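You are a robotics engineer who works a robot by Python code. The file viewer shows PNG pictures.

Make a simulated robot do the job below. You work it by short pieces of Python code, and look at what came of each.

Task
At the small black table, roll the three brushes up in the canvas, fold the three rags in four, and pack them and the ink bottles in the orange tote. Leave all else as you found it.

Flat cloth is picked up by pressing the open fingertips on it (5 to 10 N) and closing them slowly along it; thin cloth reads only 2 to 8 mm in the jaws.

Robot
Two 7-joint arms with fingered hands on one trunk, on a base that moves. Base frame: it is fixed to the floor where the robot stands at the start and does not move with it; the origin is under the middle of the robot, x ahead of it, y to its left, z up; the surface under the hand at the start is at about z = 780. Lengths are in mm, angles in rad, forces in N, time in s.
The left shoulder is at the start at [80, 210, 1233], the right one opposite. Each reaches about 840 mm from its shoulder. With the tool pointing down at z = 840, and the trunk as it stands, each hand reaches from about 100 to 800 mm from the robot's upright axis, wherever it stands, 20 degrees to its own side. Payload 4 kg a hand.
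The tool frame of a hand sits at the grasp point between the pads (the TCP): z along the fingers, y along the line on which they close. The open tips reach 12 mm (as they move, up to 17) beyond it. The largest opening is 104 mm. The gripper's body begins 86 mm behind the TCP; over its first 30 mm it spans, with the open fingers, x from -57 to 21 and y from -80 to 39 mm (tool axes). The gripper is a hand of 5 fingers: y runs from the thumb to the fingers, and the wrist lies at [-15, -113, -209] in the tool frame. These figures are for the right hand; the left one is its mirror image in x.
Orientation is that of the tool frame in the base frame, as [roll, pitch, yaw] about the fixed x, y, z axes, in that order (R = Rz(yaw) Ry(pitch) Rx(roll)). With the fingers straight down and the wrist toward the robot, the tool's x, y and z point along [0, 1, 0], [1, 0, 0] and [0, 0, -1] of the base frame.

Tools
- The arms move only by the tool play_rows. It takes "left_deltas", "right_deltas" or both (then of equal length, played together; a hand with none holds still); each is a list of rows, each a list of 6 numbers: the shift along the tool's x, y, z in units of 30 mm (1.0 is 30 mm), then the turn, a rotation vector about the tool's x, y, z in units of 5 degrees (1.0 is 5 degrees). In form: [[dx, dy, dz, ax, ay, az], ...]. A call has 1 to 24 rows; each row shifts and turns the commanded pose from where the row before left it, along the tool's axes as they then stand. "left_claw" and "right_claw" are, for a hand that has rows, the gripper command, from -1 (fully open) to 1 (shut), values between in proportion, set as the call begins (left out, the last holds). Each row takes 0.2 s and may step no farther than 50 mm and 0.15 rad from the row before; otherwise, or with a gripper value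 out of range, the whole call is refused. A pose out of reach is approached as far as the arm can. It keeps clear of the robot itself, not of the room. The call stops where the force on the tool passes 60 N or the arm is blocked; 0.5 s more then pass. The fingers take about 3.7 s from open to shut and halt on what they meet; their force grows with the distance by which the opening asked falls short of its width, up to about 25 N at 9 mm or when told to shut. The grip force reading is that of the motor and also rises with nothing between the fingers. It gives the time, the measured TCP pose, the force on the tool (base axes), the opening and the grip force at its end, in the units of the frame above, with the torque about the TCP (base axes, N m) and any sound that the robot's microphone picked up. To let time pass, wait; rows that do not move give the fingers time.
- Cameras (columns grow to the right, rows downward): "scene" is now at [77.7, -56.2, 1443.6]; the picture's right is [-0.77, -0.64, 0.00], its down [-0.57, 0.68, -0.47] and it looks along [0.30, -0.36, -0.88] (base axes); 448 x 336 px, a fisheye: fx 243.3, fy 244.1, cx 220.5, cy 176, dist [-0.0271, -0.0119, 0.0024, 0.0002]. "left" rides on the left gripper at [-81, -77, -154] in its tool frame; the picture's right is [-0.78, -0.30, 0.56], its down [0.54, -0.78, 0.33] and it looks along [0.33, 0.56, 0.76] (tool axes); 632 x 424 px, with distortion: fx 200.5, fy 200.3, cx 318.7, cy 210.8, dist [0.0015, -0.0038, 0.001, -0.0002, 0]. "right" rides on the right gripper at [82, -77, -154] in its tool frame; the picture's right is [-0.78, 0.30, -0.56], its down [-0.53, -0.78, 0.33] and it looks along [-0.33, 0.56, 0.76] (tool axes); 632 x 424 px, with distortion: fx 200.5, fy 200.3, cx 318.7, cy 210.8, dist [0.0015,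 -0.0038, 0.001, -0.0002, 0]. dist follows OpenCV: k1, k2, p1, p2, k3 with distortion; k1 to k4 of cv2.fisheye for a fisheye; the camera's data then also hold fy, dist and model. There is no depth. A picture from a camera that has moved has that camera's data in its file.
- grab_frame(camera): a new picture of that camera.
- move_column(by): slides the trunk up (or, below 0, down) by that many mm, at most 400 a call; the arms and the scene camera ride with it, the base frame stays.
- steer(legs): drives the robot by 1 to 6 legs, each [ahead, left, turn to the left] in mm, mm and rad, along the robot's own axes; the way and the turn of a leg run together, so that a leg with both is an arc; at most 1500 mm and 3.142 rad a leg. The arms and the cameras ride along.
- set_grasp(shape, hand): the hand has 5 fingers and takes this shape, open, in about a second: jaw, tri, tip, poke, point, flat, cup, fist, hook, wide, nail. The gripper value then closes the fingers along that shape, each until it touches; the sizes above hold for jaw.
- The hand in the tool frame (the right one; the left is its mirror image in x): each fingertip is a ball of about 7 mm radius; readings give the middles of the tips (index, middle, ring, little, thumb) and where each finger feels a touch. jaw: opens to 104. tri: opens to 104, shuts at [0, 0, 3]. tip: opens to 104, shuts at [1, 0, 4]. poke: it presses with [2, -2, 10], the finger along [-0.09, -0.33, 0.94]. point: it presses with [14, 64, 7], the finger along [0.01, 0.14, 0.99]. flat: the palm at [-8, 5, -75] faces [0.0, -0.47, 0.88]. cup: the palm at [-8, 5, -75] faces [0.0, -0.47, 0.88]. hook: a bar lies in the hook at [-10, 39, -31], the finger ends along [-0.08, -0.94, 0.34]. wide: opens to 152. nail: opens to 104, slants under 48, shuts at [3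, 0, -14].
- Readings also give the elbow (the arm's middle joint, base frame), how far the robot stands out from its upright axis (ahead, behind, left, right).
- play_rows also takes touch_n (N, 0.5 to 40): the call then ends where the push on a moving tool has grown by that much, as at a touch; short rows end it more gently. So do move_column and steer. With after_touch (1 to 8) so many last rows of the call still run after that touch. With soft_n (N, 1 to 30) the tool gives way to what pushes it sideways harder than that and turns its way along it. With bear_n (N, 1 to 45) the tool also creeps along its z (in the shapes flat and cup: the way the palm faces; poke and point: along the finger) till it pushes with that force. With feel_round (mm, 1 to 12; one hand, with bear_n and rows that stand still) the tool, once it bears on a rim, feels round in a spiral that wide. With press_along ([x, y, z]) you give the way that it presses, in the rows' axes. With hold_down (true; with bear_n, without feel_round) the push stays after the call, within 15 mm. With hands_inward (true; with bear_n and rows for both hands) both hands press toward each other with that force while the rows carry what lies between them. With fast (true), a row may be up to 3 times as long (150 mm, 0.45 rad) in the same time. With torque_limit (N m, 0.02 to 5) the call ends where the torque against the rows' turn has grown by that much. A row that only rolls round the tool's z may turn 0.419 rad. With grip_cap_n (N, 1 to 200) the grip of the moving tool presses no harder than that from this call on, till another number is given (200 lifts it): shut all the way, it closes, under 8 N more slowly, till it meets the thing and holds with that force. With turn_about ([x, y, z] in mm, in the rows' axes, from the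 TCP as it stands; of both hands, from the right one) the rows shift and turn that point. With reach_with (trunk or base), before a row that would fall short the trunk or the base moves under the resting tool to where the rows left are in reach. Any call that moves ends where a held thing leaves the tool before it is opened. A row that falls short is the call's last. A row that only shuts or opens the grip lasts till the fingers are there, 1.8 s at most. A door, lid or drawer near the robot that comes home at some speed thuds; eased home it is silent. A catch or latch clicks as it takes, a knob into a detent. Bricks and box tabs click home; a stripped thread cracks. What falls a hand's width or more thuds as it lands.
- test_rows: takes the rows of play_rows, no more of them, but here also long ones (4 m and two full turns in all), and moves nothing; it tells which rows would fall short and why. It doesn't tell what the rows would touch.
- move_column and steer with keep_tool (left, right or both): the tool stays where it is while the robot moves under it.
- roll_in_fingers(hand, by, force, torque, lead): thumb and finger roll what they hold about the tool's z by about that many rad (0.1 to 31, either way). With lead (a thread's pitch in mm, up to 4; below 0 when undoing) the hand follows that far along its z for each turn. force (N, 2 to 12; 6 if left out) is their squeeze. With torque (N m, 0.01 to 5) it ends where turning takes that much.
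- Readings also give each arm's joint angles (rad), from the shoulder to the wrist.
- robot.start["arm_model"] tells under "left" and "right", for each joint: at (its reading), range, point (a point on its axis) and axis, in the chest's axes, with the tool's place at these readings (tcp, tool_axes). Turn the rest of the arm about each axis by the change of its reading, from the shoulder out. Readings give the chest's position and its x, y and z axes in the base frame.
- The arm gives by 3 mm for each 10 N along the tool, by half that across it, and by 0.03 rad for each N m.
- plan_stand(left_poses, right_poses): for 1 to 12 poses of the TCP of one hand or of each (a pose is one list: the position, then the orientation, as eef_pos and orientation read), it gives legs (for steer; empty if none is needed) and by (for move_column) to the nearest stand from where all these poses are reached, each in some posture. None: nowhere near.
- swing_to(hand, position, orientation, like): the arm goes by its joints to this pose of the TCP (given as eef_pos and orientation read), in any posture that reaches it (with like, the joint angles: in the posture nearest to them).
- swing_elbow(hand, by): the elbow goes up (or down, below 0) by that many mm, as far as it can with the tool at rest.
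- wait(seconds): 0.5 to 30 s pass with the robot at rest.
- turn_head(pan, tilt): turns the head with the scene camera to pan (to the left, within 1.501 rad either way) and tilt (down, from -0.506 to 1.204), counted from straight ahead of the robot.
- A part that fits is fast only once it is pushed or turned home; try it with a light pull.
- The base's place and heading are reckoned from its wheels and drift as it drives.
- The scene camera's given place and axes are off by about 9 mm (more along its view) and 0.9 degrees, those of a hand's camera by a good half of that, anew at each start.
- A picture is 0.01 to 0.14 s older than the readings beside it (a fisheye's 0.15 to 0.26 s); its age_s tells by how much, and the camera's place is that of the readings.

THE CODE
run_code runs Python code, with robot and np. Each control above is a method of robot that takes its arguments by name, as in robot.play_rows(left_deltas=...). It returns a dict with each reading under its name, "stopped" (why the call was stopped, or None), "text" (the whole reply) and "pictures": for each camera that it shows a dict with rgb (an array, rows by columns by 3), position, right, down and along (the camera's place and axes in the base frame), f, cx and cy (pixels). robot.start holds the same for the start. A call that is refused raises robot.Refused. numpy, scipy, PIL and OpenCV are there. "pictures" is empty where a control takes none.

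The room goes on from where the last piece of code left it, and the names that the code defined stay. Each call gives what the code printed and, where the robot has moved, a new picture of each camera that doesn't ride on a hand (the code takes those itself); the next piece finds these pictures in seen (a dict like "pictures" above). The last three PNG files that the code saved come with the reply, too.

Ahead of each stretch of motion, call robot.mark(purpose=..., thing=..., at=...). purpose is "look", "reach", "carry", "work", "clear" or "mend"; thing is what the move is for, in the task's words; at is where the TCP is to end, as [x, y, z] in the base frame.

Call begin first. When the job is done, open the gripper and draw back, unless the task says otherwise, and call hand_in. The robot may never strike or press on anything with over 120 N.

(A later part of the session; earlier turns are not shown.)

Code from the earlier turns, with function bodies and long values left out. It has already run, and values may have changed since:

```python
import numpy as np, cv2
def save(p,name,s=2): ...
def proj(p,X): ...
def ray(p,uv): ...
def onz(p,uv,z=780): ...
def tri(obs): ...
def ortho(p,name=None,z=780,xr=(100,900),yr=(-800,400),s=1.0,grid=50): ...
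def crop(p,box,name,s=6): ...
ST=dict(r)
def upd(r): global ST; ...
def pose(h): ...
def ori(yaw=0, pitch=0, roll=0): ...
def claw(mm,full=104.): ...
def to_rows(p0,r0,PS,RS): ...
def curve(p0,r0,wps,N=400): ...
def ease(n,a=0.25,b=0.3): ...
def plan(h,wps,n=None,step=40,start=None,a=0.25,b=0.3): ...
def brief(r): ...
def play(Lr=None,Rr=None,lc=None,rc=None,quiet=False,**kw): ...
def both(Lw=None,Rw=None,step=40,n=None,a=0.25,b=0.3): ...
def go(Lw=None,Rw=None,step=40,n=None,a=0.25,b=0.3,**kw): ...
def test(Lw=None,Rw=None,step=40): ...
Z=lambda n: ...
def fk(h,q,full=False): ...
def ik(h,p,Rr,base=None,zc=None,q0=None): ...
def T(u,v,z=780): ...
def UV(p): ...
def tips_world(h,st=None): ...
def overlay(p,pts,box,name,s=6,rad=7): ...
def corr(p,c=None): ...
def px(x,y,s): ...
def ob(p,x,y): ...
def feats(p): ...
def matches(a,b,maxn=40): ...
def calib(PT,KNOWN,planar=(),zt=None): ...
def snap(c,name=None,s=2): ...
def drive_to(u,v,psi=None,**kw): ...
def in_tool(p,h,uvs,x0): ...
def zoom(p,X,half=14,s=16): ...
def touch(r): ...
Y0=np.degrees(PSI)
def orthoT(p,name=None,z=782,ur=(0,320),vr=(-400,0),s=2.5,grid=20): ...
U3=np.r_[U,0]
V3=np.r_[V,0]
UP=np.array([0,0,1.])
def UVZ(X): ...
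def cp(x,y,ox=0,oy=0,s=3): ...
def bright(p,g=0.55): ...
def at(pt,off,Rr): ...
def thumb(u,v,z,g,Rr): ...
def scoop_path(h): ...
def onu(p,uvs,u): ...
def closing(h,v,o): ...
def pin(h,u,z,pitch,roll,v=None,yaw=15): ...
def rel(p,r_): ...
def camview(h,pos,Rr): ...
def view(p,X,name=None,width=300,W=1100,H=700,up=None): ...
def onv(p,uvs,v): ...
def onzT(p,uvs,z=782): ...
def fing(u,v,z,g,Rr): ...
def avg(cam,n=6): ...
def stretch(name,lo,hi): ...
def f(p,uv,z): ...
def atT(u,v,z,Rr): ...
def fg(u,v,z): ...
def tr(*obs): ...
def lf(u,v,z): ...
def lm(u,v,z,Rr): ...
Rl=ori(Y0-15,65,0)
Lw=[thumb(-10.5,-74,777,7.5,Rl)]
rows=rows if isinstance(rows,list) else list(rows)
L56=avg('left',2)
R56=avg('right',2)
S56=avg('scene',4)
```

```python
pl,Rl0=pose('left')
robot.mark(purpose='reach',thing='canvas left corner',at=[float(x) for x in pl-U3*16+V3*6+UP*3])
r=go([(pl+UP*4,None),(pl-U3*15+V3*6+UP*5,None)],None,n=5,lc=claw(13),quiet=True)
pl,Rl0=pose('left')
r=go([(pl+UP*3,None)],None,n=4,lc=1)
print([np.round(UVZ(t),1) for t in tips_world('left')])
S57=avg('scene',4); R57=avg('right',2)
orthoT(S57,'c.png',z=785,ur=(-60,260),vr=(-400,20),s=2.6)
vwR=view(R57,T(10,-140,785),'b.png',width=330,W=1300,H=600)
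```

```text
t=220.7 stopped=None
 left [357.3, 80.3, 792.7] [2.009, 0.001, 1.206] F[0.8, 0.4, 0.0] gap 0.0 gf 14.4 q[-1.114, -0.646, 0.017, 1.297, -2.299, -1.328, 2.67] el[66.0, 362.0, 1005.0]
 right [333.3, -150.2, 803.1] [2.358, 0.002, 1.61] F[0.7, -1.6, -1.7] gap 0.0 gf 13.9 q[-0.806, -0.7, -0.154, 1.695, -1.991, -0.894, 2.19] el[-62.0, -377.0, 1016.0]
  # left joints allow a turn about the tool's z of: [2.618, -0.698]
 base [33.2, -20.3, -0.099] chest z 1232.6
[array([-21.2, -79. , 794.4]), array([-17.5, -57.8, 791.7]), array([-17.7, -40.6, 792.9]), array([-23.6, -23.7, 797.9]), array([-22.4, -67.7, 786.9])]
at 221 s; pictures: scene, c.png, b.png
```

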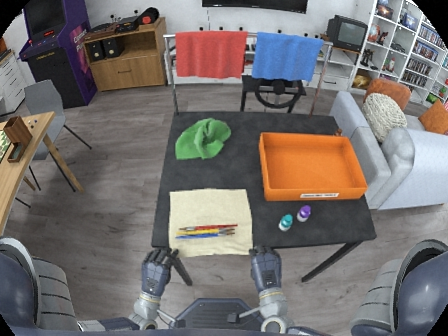

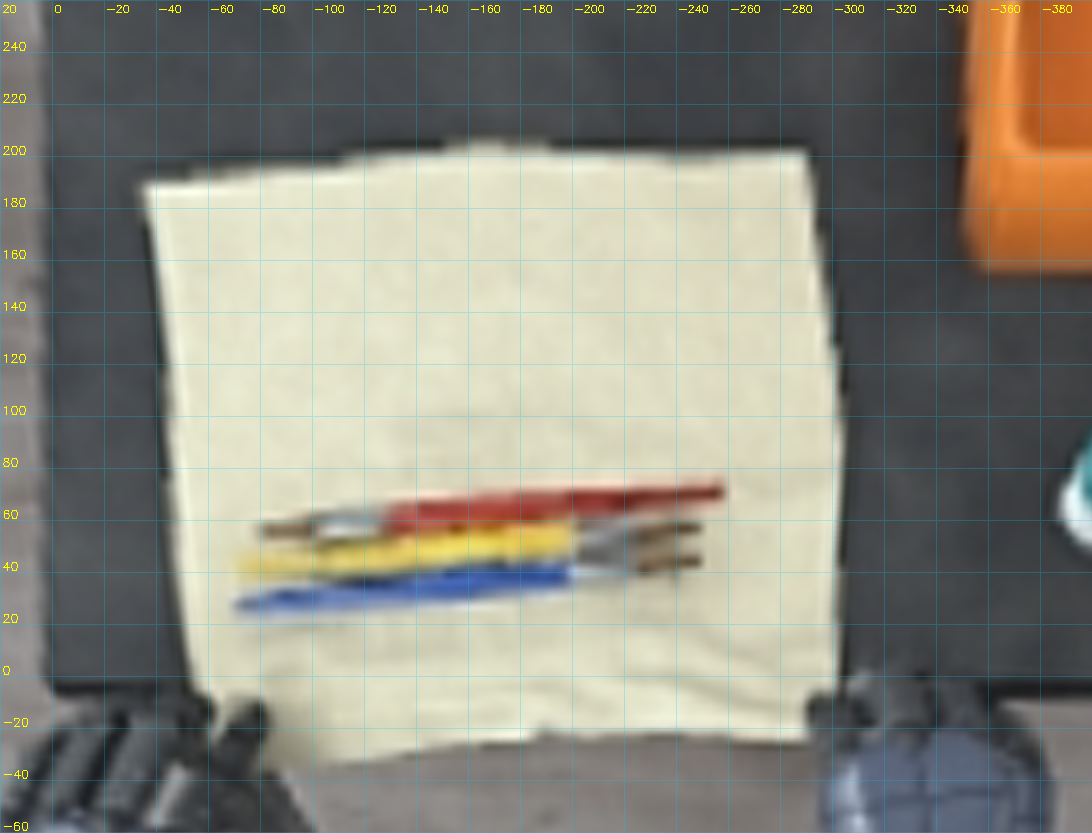

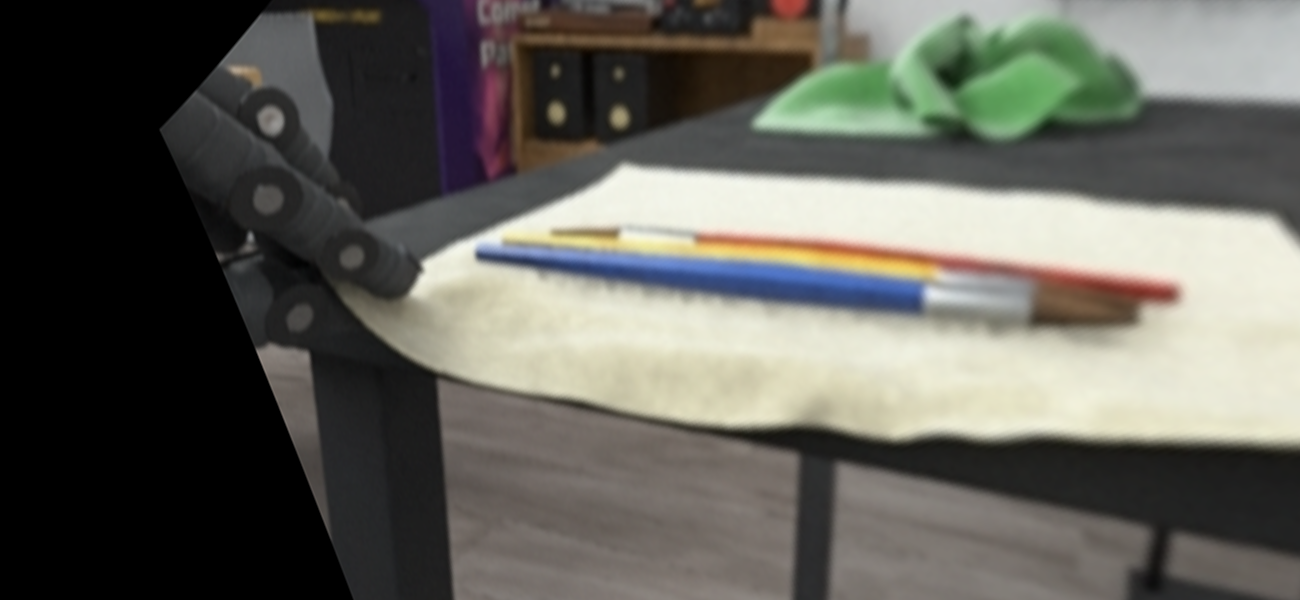

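```python
def pn(u,v,z,Rr): return (T(u,v,z)-Rr.apply(np.array([0,0,3.5])),Rr)
Lw=[pn(-11,-67,807,ori(Y0-14,50,0)),pn(7,-65,817,ori(Y0-12,30,0)),pn(27,-63,816,ori(Y0-10,10,0)),pn(43,-61,805,ori(Y0-8,-8,0))]
Rw=[pn(-3,-302,820,ori(Y0+8,36,0)),pn(27,-302,830,ori(Y0+8,22,0)),pn(58,-301,823,ori(Y0+8,6,0)),pn(84,-300,800,ori(Y0+8,-8,0))]
t=test(Lw,Rw)
assert 'every row is in reach' in t['text']
robot.mark(purpose='work',thing='canvas over the brushes',at=[float(x) for x in Rw[-1][0]])
r=go(Lw,Rw,n=15)
L58=avg('left',3); R58=avg('right',3); S58=avg('scene',3)
vwR=view(R58,T(50,-170,790),'b.png',width=330,W=1300,H=700)
vwL=view(L58,T(50,-170,790),'a.png',width=330,W=1300,H=700)
orthoT(S58,'c.png',z=785,ur=(-60,260),vr=(-400,20),s=2.4)
```

```text
every row is in reach
left fingertips at the last pose, as now bent (base frame): [[427.0, 69.0, 803.0], [429.0, 90.0, 804.0], [432.0, 107.0, 809.0], [438.0, 121.0, 821.0], [420.0, 81.0, 806.0]]
right fingertips at the last pose, as now bent (base frame): [[445.0, -157.0, 800.0], [444.0, -173.0, 799.0], [444.0, -190.0, 804.0], [448.0, -205.0, 816.0], [439.0, -165.0, 801.0]]
t=224.2 stopped=None
 left [426.3, 79.7, 809.1] [-3.007, -0.002, 1.333] F[-0.8, -3.6, -0.6] gap 0.0 gf 13.9 q[-1.452, -0.353, 1.0, 1.97, 0.098, -1.295, 0.41] el[117.0, 292.0, 955.0]
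 right [443.0, -161.7, 804.1] [-3.005, -0.003, 1.61] F[-2.3, 2.4, 0.9] gap 0.0 gf 14.3 q[-0.737, 0.017, 0.426, 1.806, -0.089, -1.319, 0.173] el[79.0, -241.0, 933.0]
  # left joints allow a turn about the tool's z of: [1.047, -3.491]
  # right joints allow a turn about the tool's z of: [3.142, -3.665]
 base [33.2, -20.3, -0.099] chest z 1233.2
at 224 s; pictures: scene, b.png, a.png, c.png
```

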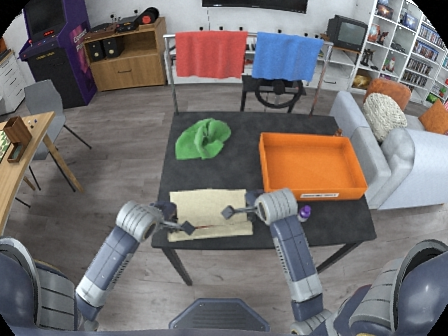

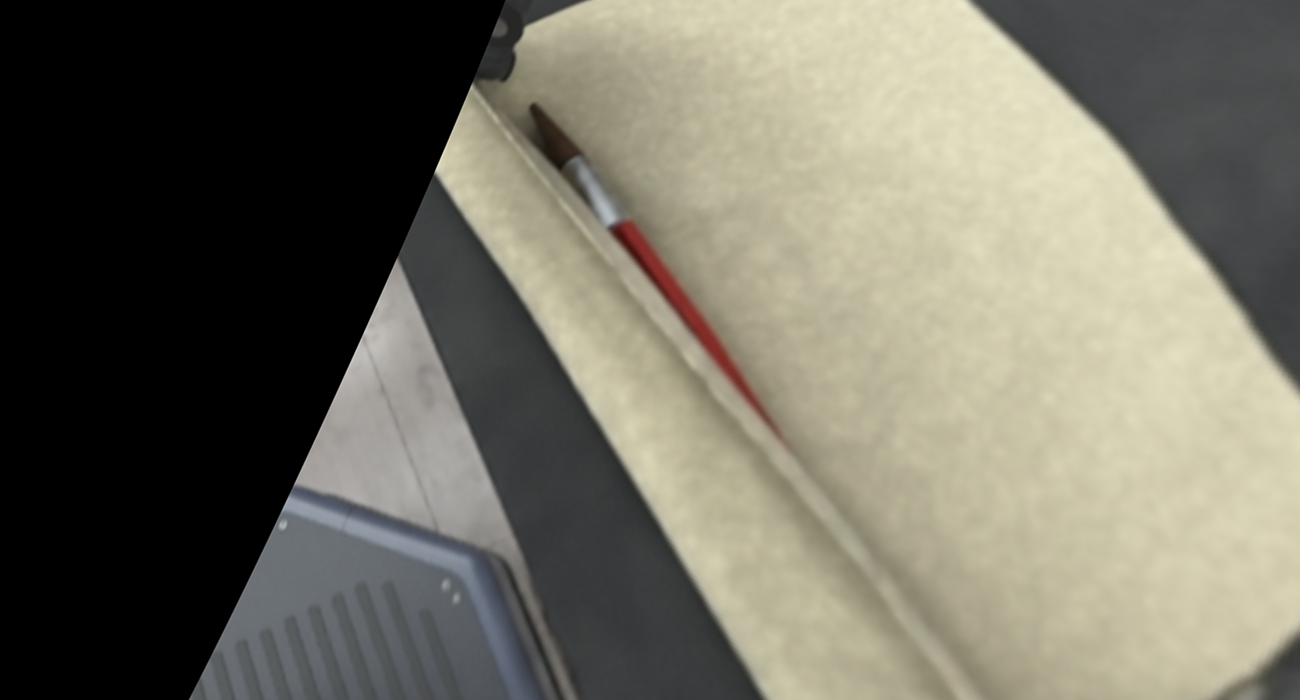

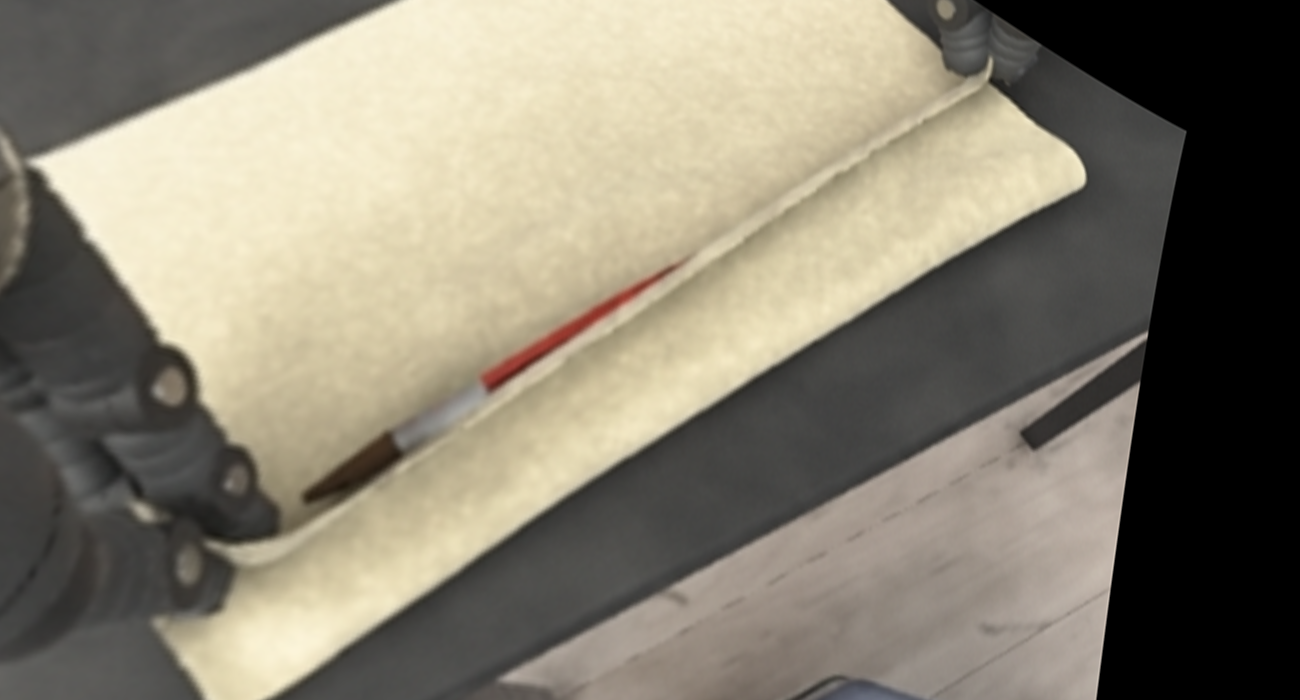

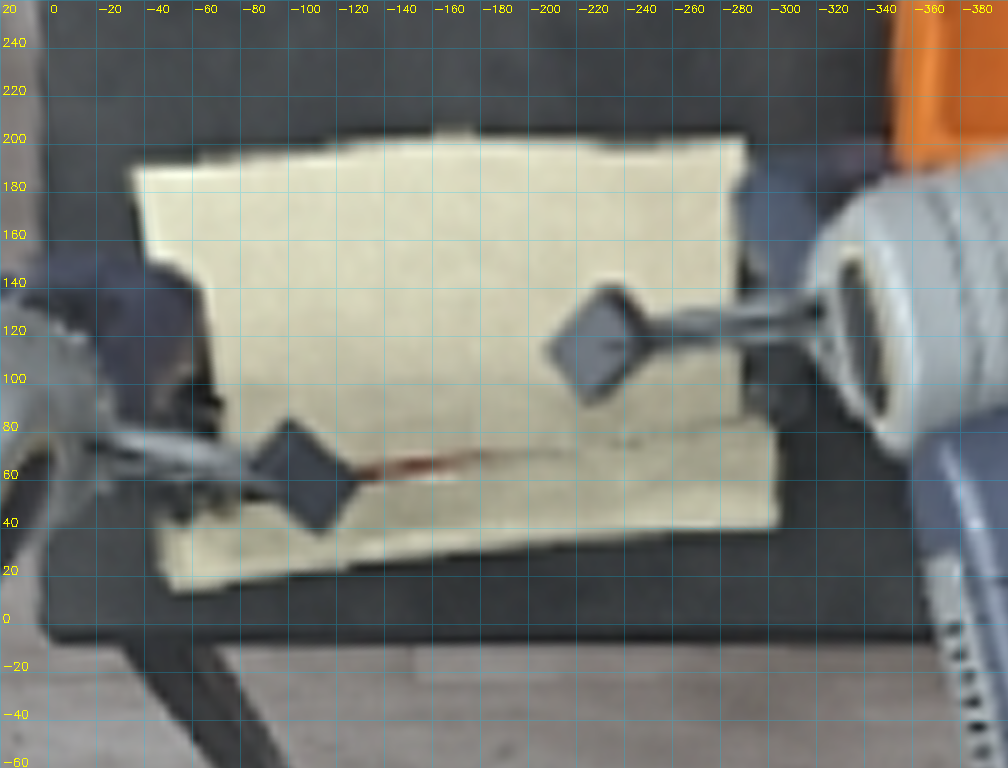

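```python
Rl=ori(Y0-6,-10,0); Rr=ori(Y0+8,-10,0)
Lw=[pn(53,-63,802,Rl),pn(59,-63,793,Rl)]
Rw=[pn(88,-300,797,Rr),pn(90,-300,792,Rr)]
robot.mark(purpose='work',thing='canvas over the brushes',at=[float(x) for x in Rw[-1][0]])
r=go(Lw,Rw,n=5,quiet=True)
print([np.round(UVZ(tips_world(h)[4]),1) for h in ('left','right')],ST['left_wrist_force'],ST['right_wrist_force'])
Rl=ori(Y0-6,4,0); Rr=ori(Y0+8,4,0); g=26/2+7.5
Lw=[thumb(58,-62,792.5,g,Rl)]; Rw=[thumb(87,-299,792,g,Rr)]
r=go(Lw,Rw,n=6,lc=claw(26),rc=claw(26))
print([np.round(UVZ(tips_world(h)[4]),1) for h in ('left','right')])
L59=avg('left',3); R59=avg('right',3); S59=avg('scene',3)
vwR=view(R59,T(60,-190,790),'b.png',width=330,W=1300,H=700)
vwL=view(L59,T(50,-170,790),'a.png',width=330,W=1300,H=700)
orthoT(S59,'c.png',z=785,ur=(-60,260),vr=(-400,20),s=2.4)
```

```text
[array([ 54.7, -60.8, 793.5]), array([  87.2, -304.5,  792.8])] [-0.4, -2.0, 0.8] [-1.0, 1.7, 0.8]
t=228.4 stopped=None
 left [459.6, 73.5, 796.4] [3.073, 0.0, 1.365] F[-0.1, 0.1, 0.0] gap 26.8 gf 0.0 q[-1.401, -0.417, 0.866, 1.902, -0.061, -1.0, 0.592] el[111.0, 310.0, 964.0]
 right [464.9, -160.0, 796.3] [3.075, 0.002, 1.609] F[-2.0, 0.9, -1.0] gap 24.1 gf 0.1 q[-0.756, -0.087, 0.386, 1.792, -0.15, -1.019, 0.278] el[54.0, -261.0, 936.1]
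  # left joints allow a turn about the tool's z of: [1.047, -3.491]
  # right joints allow a turn about the tool's z of: [3.316, -3.84]
 base [33.2, -20.3, -0.099] chest z 1233.1
[array([ 56.4, -62. , 791.4]), array([  85.7, -297.9,  791.6])]
at 228 s; pictures: scene, b.png, a.png, c.png
```

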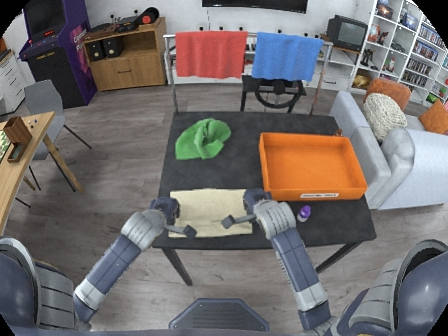

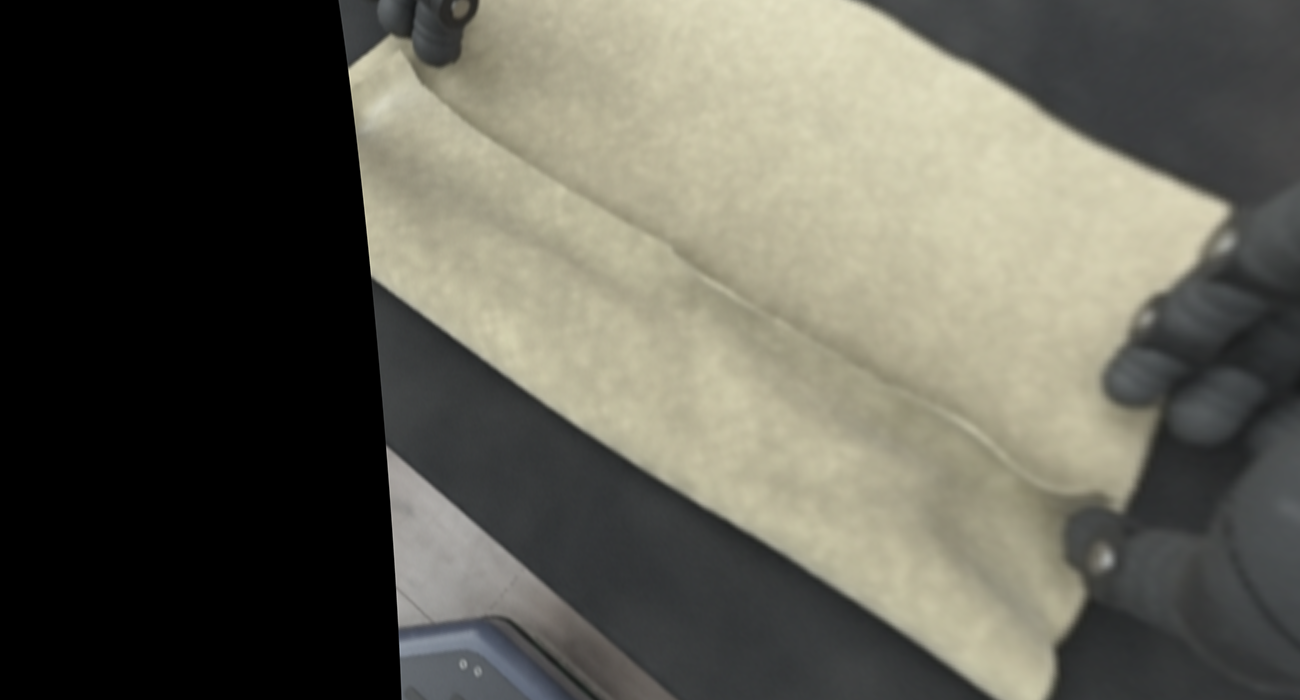

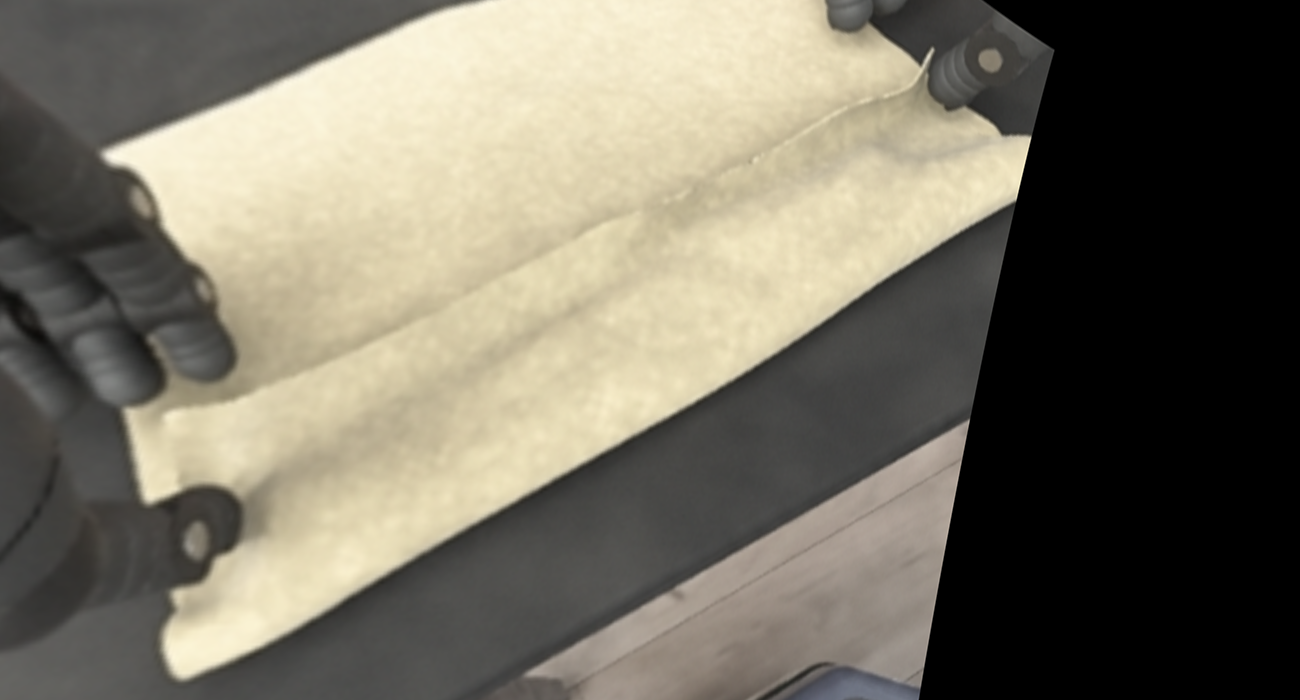

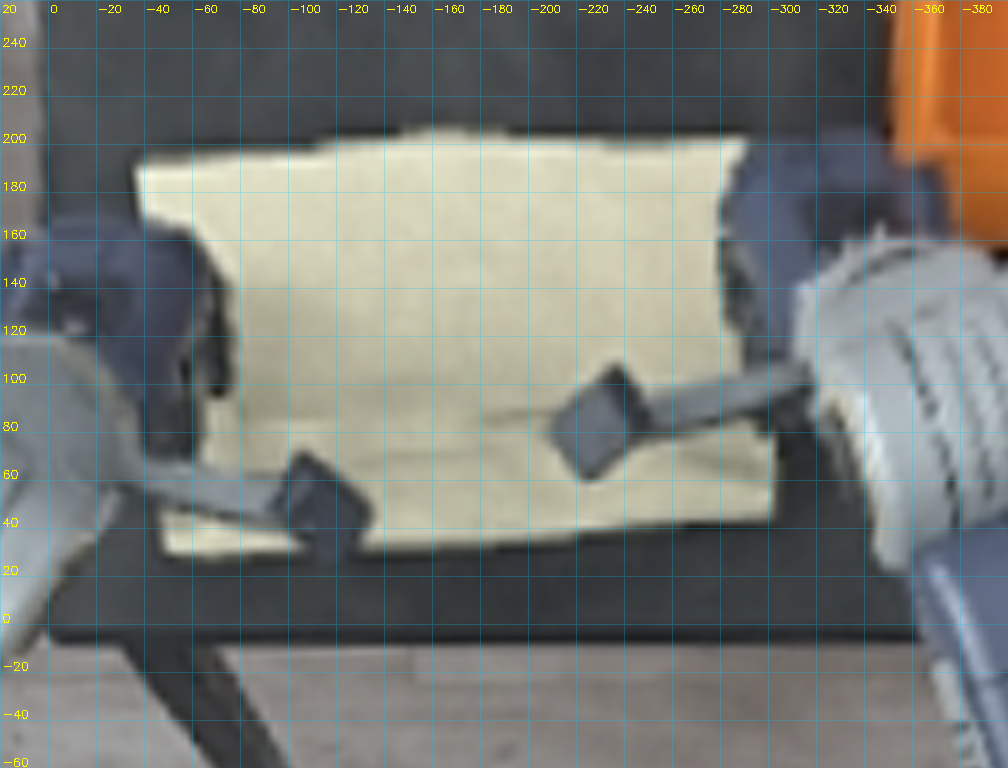

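```python
pl,Rl0=pose('left'); pr,Rr0=pose('right')
Lw=[(pl+UP*8+U3*3,None),(pl+UP*22+U3*22,ori(Y0-14,2,0))]
Rw=[(pr+UP*8+U3*3,None),(pr+UP*22+U3*18+V3*6,ori(Y0+16,2,0))]
robot.mark(purpose='reach',thing='canvas far corners',at=[float(x) for x in T(185,-265,800)])
r=go(Lw,Rw,n=7,lc=claw(50),rc=claw(50),quiet=True)
L60=avg('left',3); R60=avg('right',3); S60=avg('scene',3)
vwR=view(R60,T(80,-190,790),'b.png',width=330,W=1300,H=750)
vwL=view(L60,T(80,-170,790),'a.png',width=330,W=1300,H=750)
orthoT(S60,'c.png',z=785,ur=(-60,260),vr=(-400,20),s=2.4)
```

```text
at 230 s; pictures: scene, b.png, a.png, c.png
```

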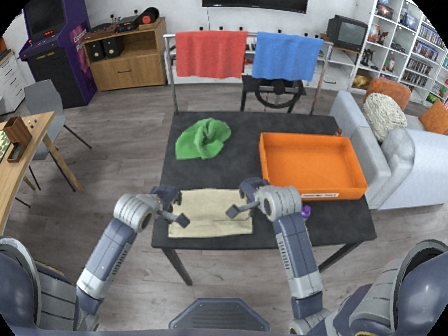

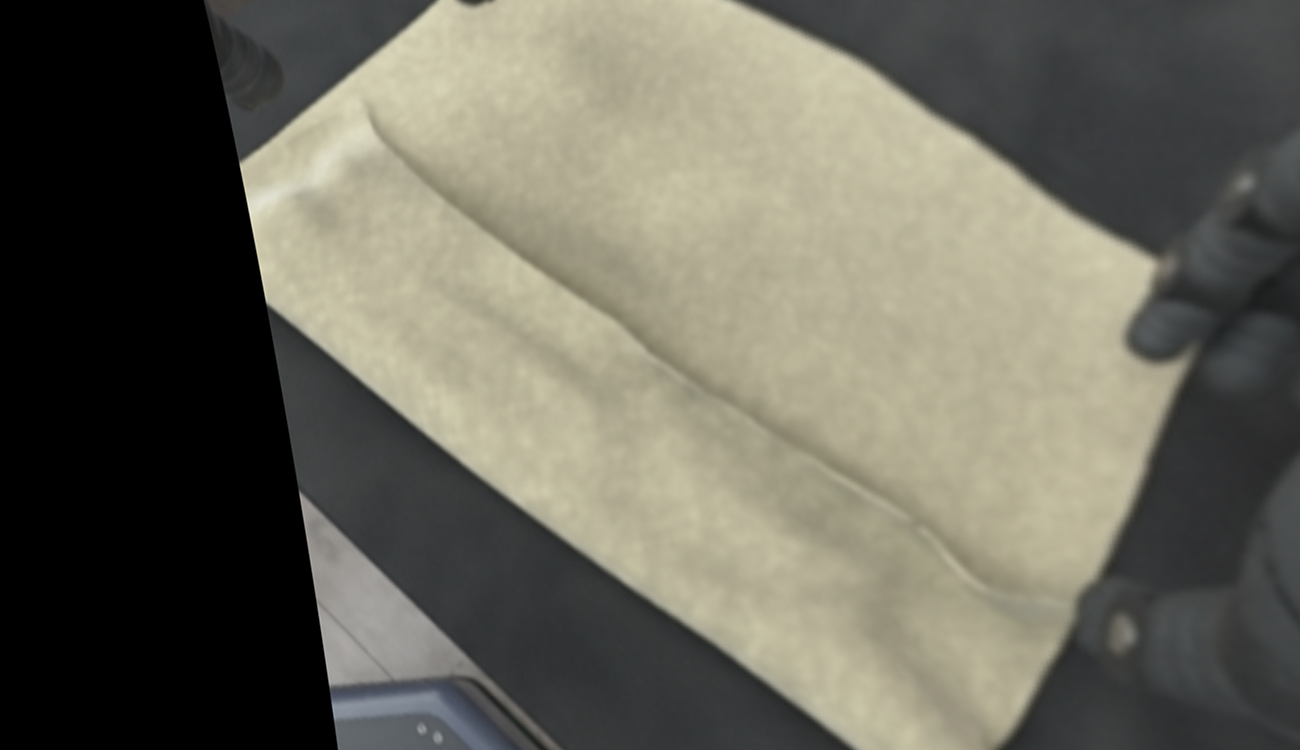

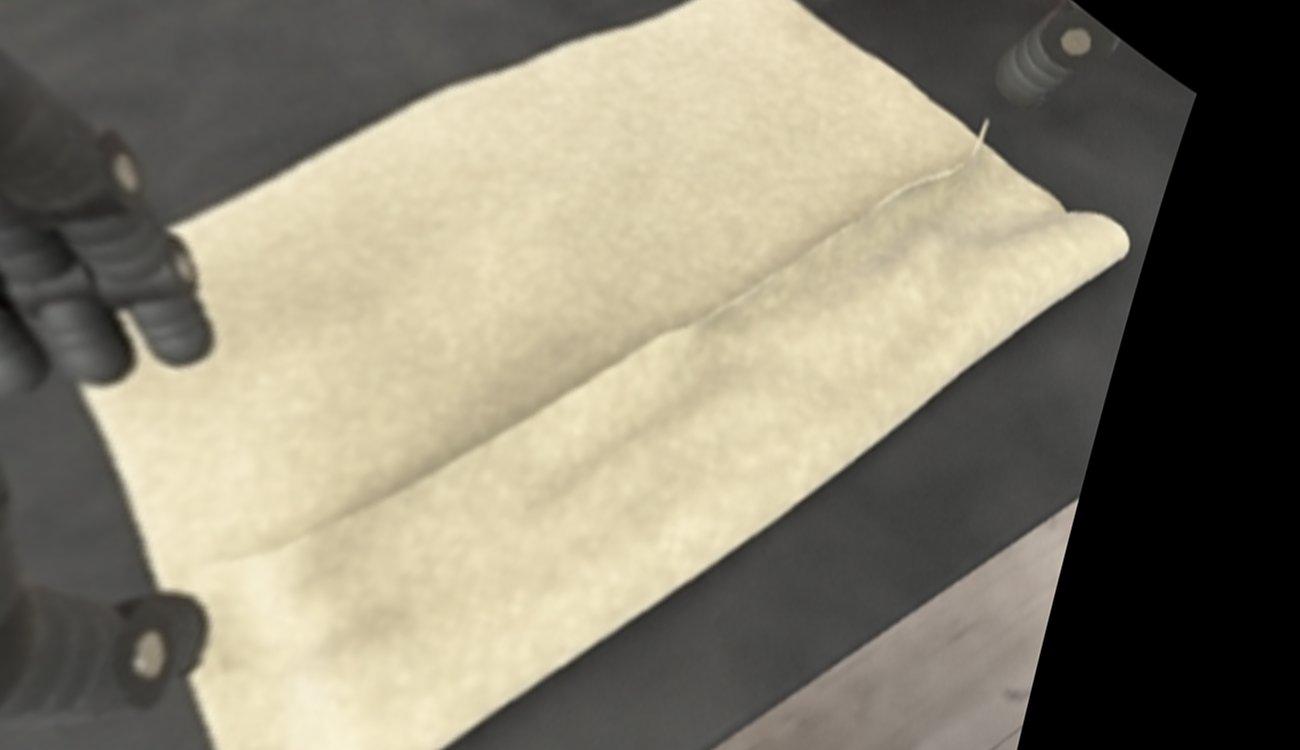

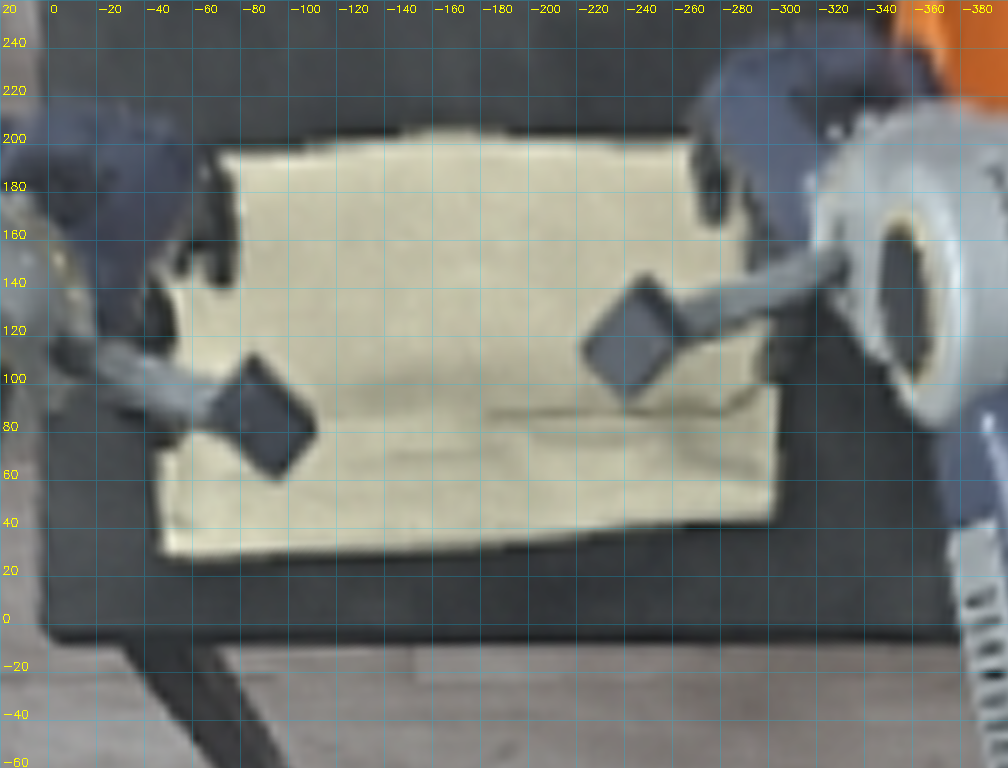

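```python
Rl=ori(Y0-82,0,0); Rr=ori(Y0+86,0,0)
Lw=[(T(170,-79,812),Rl)]; Rw=[(T(181,-251,812),Rr)]
t=test(Lw,Rw)
assert 'every row is in reach' in t['text']
robot.mark(purpose='reach',thing='canvas far corners',at=[float(x) for x in Rw[-1][0]])
r=go(Lw,Rw,n=12,lc=claw(45),rc=claw(45))
for h in ('left','right'): print([np.round(UVZ(t),1) for t in tips_world(h)])
L61=avg('left',3); R61=avg('right',3); S61=avg('scene',3)
orthoT(L61,'a.png',z=781.5,ur=(10,240),vr=(-220,0),s=4)
orthoT(R61,'b.png',z=781.5,ur=(10,240),vr=(-340,-120),s=4)
```

```text
every row is in reach
left fingertips at the last pose, as now bent (base frame): [[546.0, 17.0, 808.0], [563.0, 18.0, 808.0], [579.0, 18.0, 812.0], [595.0, 17.0, 824.0], [549.0, 83.0, 810.0]]
right fingertips at the last pose, as now bent (base frame): [[543.0, -91.0, 807.0], [560.0, -94.0, 807.0], [576.0, -95.0, 811.0], [591.0, -96.0, 823.0], [538.0, -156.0, 808.0]]
t=235.1 stopped=None
 left [550.2, 50.0, 812.1] [-3.136, -0.002, 0.042] F[-2.2, -0.2, 0.1] gap 44.9 gf 0.1 q[0.056, 0.504, 0.009, 1.208, 0.635, -1.637, -1.428] el[263.0, 173.0, 961.0]
 right [543.6, -123.1, 811.3] [-3.138, 0.0, 2.971] F[-1.3, 0.8, -0.6] gap 45.5 gf 0.1 q[-0.339, 0.599, 0.41, 1.107, 0.415, -1.614, -1.482] el[242.0, -195.0, 976.0]
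  # left joints allow a turn about the tool's z of: [1.92, -4.189]
  # right joints allow a turn about the tool's z of: [3.665, -1.222]
 base [33.2, -20.3, -0.099] chest z 1233.5
[array([ 168.4, -107.3,  808.3]), array([ 186. , -105.2,  807.9]), array([ 201.4, -104.8,  810.9]), array([ 217.7, -103.8,  824.5]), array([165.8, -48.4, 809.8])]
[array([ 177. , -221. ,  807.4]), array([ 193.9, -223. ,  807.3]), array([ 209.8, -223.2,  810.5]), array([ 224.9, -221.7,  824.5]), array([ 178.6, -280.8,  808.9])]
at 235 s; pictures: scene, a.png, b.png
```

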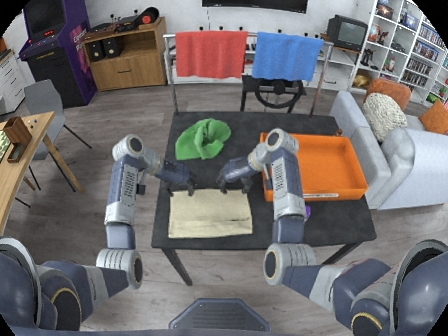

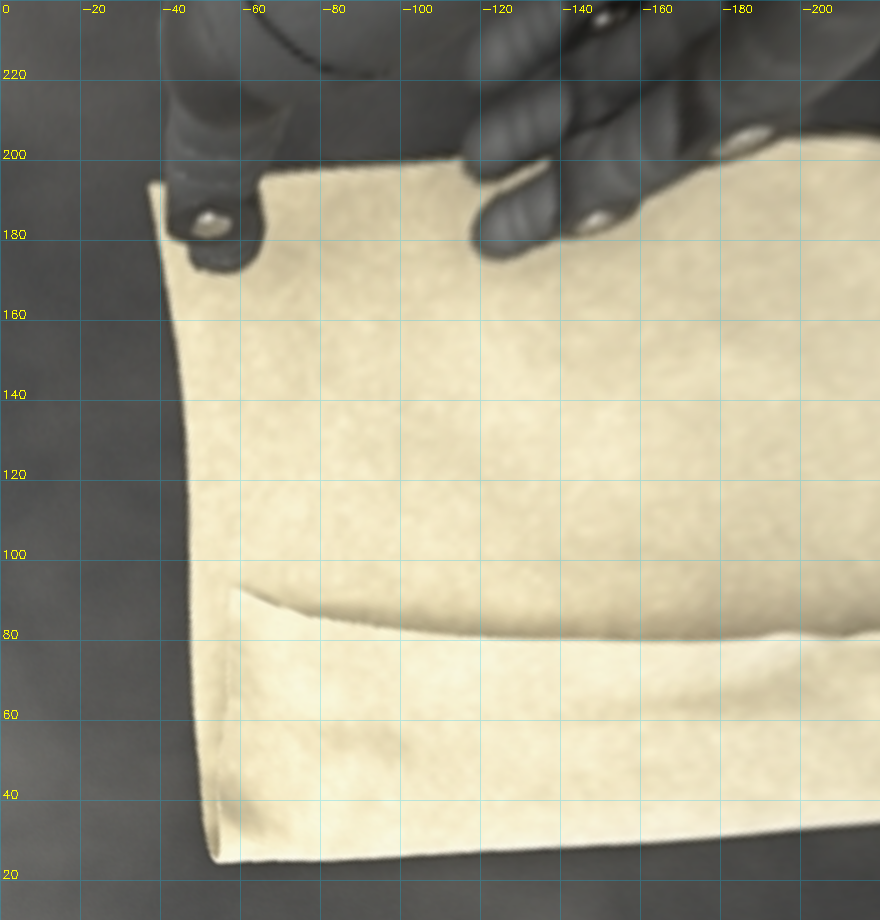

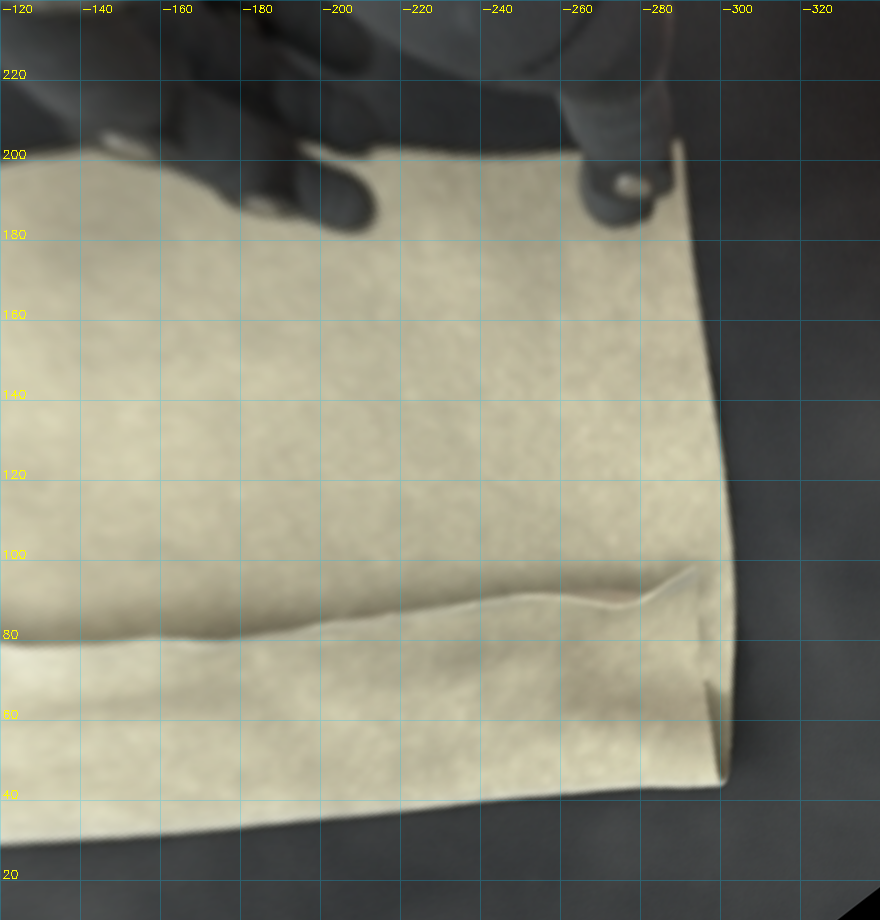

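```python
Rl=ori(Y0-82,1.5,0); Rr=ori(Y0+86,1.5,0)
pl,_=pose('left'); pr,_=pose('right')
Lw=[(pl+U3*11-V3*1.5-UP*20,Rl)]; Rw=[(pr+U3*5.5-V3*1-UP*19.5,Rr)]
robot.mark(purpose='reach',thing='canvas far corners',at=[float(x) for x in Rw[-1][0]])
r=go(Lw,Rw,n=5,quiet=True)
r=play(Z(3),Z(3),bear_n=7)
for h in ('left','right'): print([np.round(UVZ(t),1) for t in tips_world(h)])
rows=[[0,21/8/30,0,0,0,0]]*8+Z(2)
r=play(rows,rows,lc=1,rc=1,bear_n=7,grip_cap_n=14)
for h in ('left','right'): print([np.round(UVZ(t),1) for t in tips_world(h)])
L62=avg('left',3); R62=avg('right',3); S62=avg('scene',3)
vwL=view(L62,T(150,-130,790),'a.png',width=280,W=1200,H=800)
vwR=view(R62,T(150,-210,790),'b.png',width=280,W=1200,H=800)
```

```text
t=238.2 stopped=None
 left [561.1, 46.4, 793.2] [3.122, -0.002, 0.042] F[-1.4, 1.5, 7.8] gap 44.1 gf 0.1 q[0.056, 0.532, 0.016, 1.093, 0.654, -1.567, -1.484] el[271.0, 172.0, 965.0]
 right [549.1, -125.1, 792.5] [3.121, 0.004, 2.97] F[-2.2, 1.1, 7.1] gap 45.5 gf 0.1 q[-0.312, 0.609, 0.415, 1.016, 0.433, -1.555, -1.539] el[245.0, -198.0, 977.0]
  # left_mean force: [-1.27, 1.4, 7.13]
  # left_touch: [-, -, -, -, [-4.4, -35.4, 12.1]]
  # right_mean force: [-2.03, 1.03, 6.18]
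  # right_touch: [-, -, -, -, [4.1, -34.2, 12.4]]
  # left joints allow a turn about the tool's z of: [1.396, -4.189]
  # right joints allow a turn about the tool's z of: [3.665, -1.047]
 base [33.2, -20.3, -0.099] chest z 1233.6
[array([ 179.6, -109.8,  790.1]), array([ 197.2, -107.7,  789.7]), array([ 212.6, -107.3,  792.8]), array([ 228.8, -106. ,  806.4]), array([177.7, -49.6, 789.4])]
[array([ 182.7, -222.3,  789.3]), array([ 199.6, -224.3,  789.2]), array([ 215.5, -224.6,  792.5]), array([ 230.5, -223.5,  806.6]), array([ 184.5, -282.7,  789. ])]
t=240.7 stopped=None
 left [562.0, 25.3, 792.5] [3.115, -0.002, 0.035] F[1.4, 3.0, 4.0] gap 0.0 gf 13.9 q[0.017, 0.543, 0.009, 1.073, 0.663, -1.534, -1.459] el[273.0, 167.0, 966.0]
 right [552.4, -104.3, 793.0] [3.119, 0.003, 2.97] F[-0.3, -2.0, 6.9] gap 0.0 gf 14.0 q[-0.349, 0.62, 0.405, 0.998, 0.435, -1.522, -1.503] el[247.0, -192.0, 979.0]
  # left_mean force: [0.8, 3.65, 5.14]
  # right_mean force: [-0.3, -2.29, 5.99]
  # right_touch: [-, -, -, -, [0.8, -15.7, 13.6]]
  # left joints allow a turn about the tool's z of: [1.222, -4.014]
  # right joints allow a turn about the tool's z of: [3.491, -0.873]
 base [33.2, -20.3, -0.099] chest z 1233.6
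[array([ 179.7, -106.4,  788.1]), array([ 195.3, -100. ,  788.9]), array([210.5, -98.5, 792.8]), array([226.1, -98.4, 804.8]), array([185.3, -99. , 789.3])]
[array([ 184.6, -230.9,  789.8]), array([ 198.8, -232.2,  788.6]), array([ 214.5, -234.8,  793.2]), array([ 231.4, -233.1,  805.3]), array([ 188.8, -243.5,  788.5])]
at 241 s; pictures: scene, a.png, b.png
```

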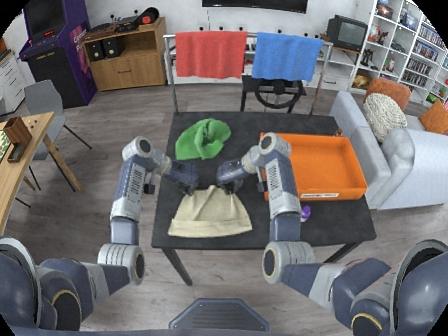

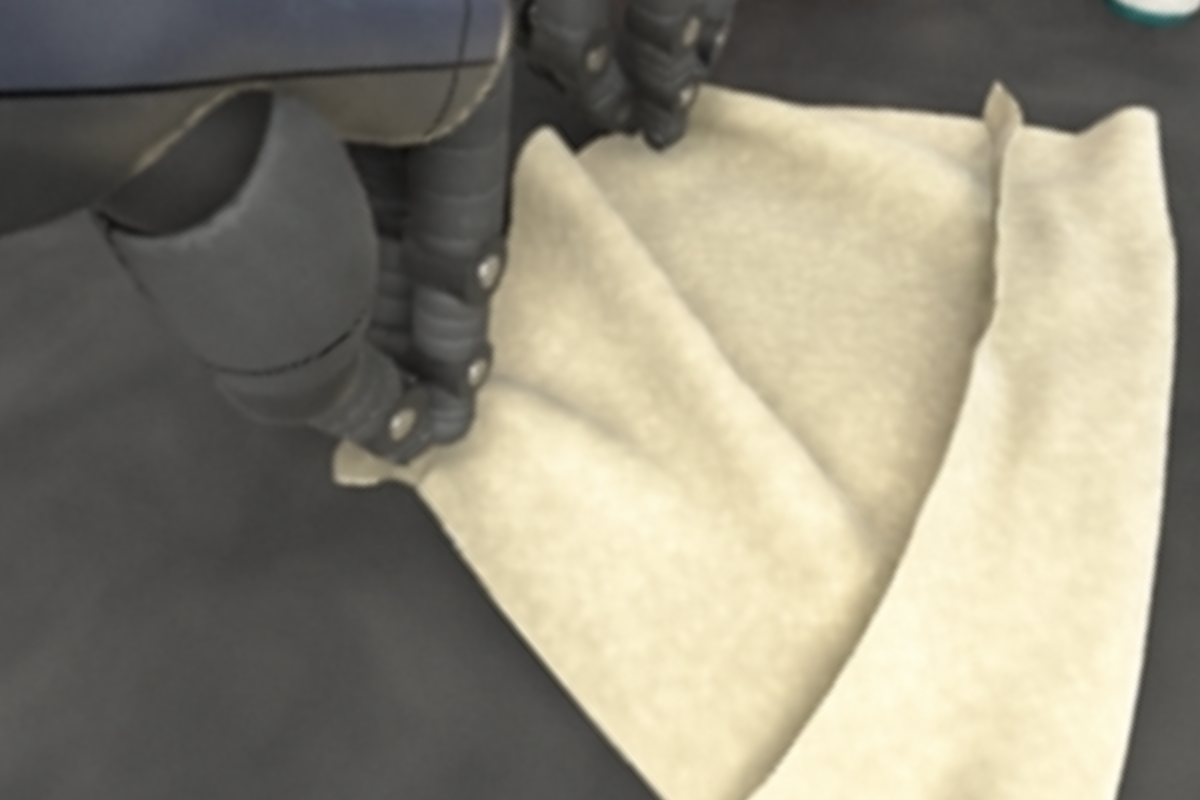

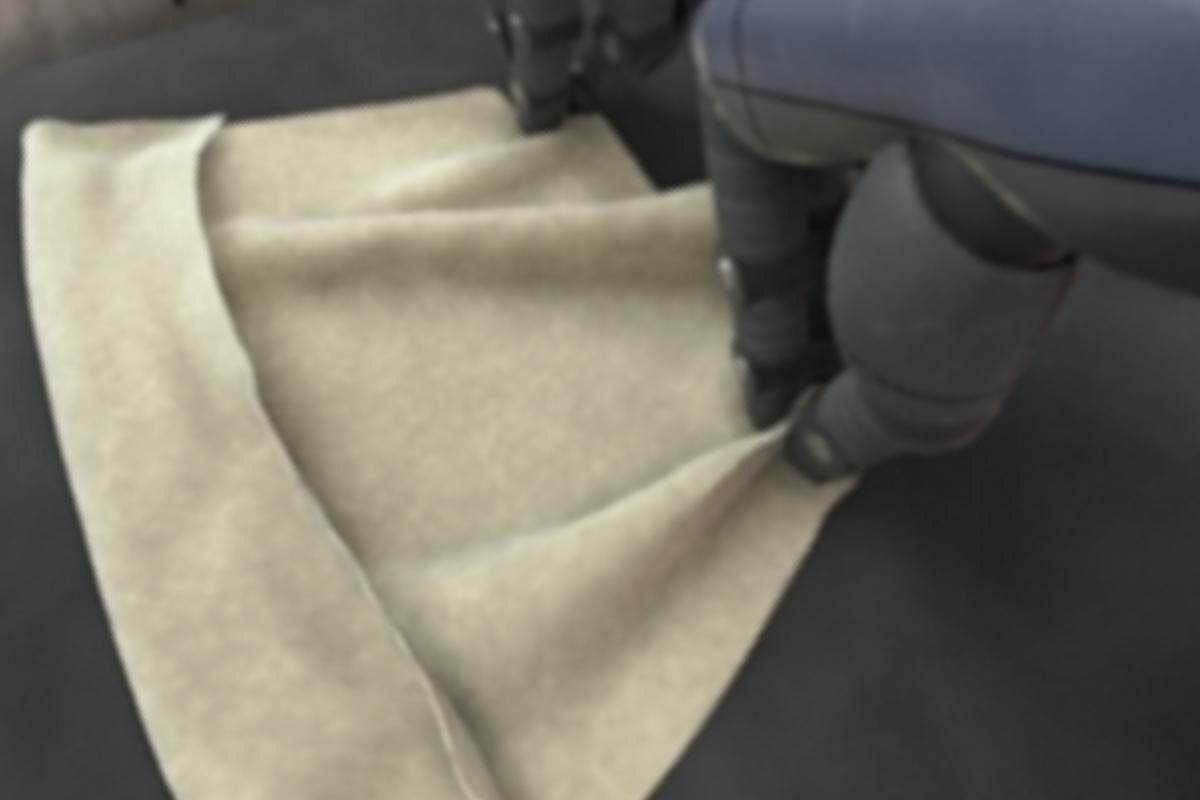

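```python
robot.mark(purpose='mend',thing='canvas far left corner',at=[float(x) for x in T(182,-100,792)])
rows=[[0,-21/8/30,0,0,0,0]]*8+Z(1)
r=play(rows,None,lc=claw(46),bear_n=6)
print([np.round(UVZ(t),1) for t in tips_world('left')])
pl,Rl0=pose('left')
r=go([(pl,ori(Y0-82,-2.0,0))],None,n=2,bear_n=9)
r=play(Z(2),None,bear_n=9)
print([np.round(UVZ(t),1) for t in tips_world('left')])
L63=avg('left',3)
vwL=view(L63,T(150,-130,790),'a.png',width=280,W=1200,H=800)
```

```text
t=243.1 stopped=None
 left [561.5, 44.9, 793.2] [3.119, -0.003, 0.035] F[-0.4, -2.7, 8.0] gap 48.2 gf 0.0 q[0.058, 0.538, 0.014, 1.082, 0.66, -1.566, -1.494] el[272.0, 172.0, 965.9]
 right [552.3, -104.3, 793.0] [3.119, 0.003, 2.97] F[0.6, -1.1, 6.7] gap 0.0 gf 14.0 q[-0.349, 0.62, 0.405, 0.997, 0.436, -1.52, -1.504] el[247.0, -192.0, 979.0]
  # left_touch: [-, -, -, -, [-2.8, -37.8, 12.1]]
  # right_touch: [-, -, -, -, [0.7, -15.0, 13.0]]
  # left joints allow a turn about the tool's z of: [1.396, -4.189]
 base [33.2, -20.3, -0.099] chest z 1233.6
[array([ 180.5, -112.8,  790.4]), array([ 196.7, -110.7,  789.3]), array([ 212.5, -108.2,  793.6]), array([ 229.3, -108.5,  805.3]), array([177.8, -48.2, 789.6])]
t=244.1 stopped=None
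 left [561.5, 44.9, 793.3] [-3.121, 0.0, 0.045] F[1.1, -0.2, 7.4] gap 46.1 gf 0.1 q[0.045, 0.541, -0.002, 1.094, 0.623, -1.564, -1.452] el[273.0, 171.0, 966.0]
 right [552.4, -104.2, 793.0] [3.119, 0.003, 2.97] F[0.4, -1.7, 6.7] gap 0.0 gf 14.2 q[-0.349, 0.62, 0.405, 0.997, 0.435, -1.52, -1.504] el[247.0, -192.0, 979.0]
  # right_touch: [-, -, -, -, [2.2, -15.6, 12.6]]
  # left joints allow a turn about the tool's z of: [1.222, -4.014]
 base [33.2, -20.3, -0.099] chest z 1233.6
t=244.9 stopped=None
 left [561.7, 44.8, 792.6] [-3.124, -0.002, 0.044] F[-0.3, -1.0, 10.3] gap 47.1 gf 0.0 q[0.045, 0.539, -0.002, 1.093, 0.625, -1.56, -1.457] el[273.0, 171.0, 966.0]
 right [552.3, -104.2, 793.0] [3.119, 0.003, 2.97] F[0.7, -1.4, 6.1] gap 0.0 gf 14.0 q[-0.349, 0.62, 0.405, 0.997, 0.435, -1.52, -1.504] el[247.0, -192.0, 979.0]
  # left_mean force: [0.25, -1.0, 7.93]
  # right_mean force: [0.5, -1.5, 6.5]
  # right_touch: [-, -, -, -, [1.3, -15.5, 13.1]]
  # left joints allow a turn about the tool's z of: [1.222, -4.014]
 base [33.2, -20.3, -0.099] chest z 1233.6
[array([ 180.7, -113.1,  789.1]), array([ 197.3, -110.2,  789.2]), array([ 213. , -108. ,  791.7]), array([ 229.8, -108.6,  803.3]), array([177.9, -50.9, 791. ])]
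at 245 s; pictures: scene, a.png
```

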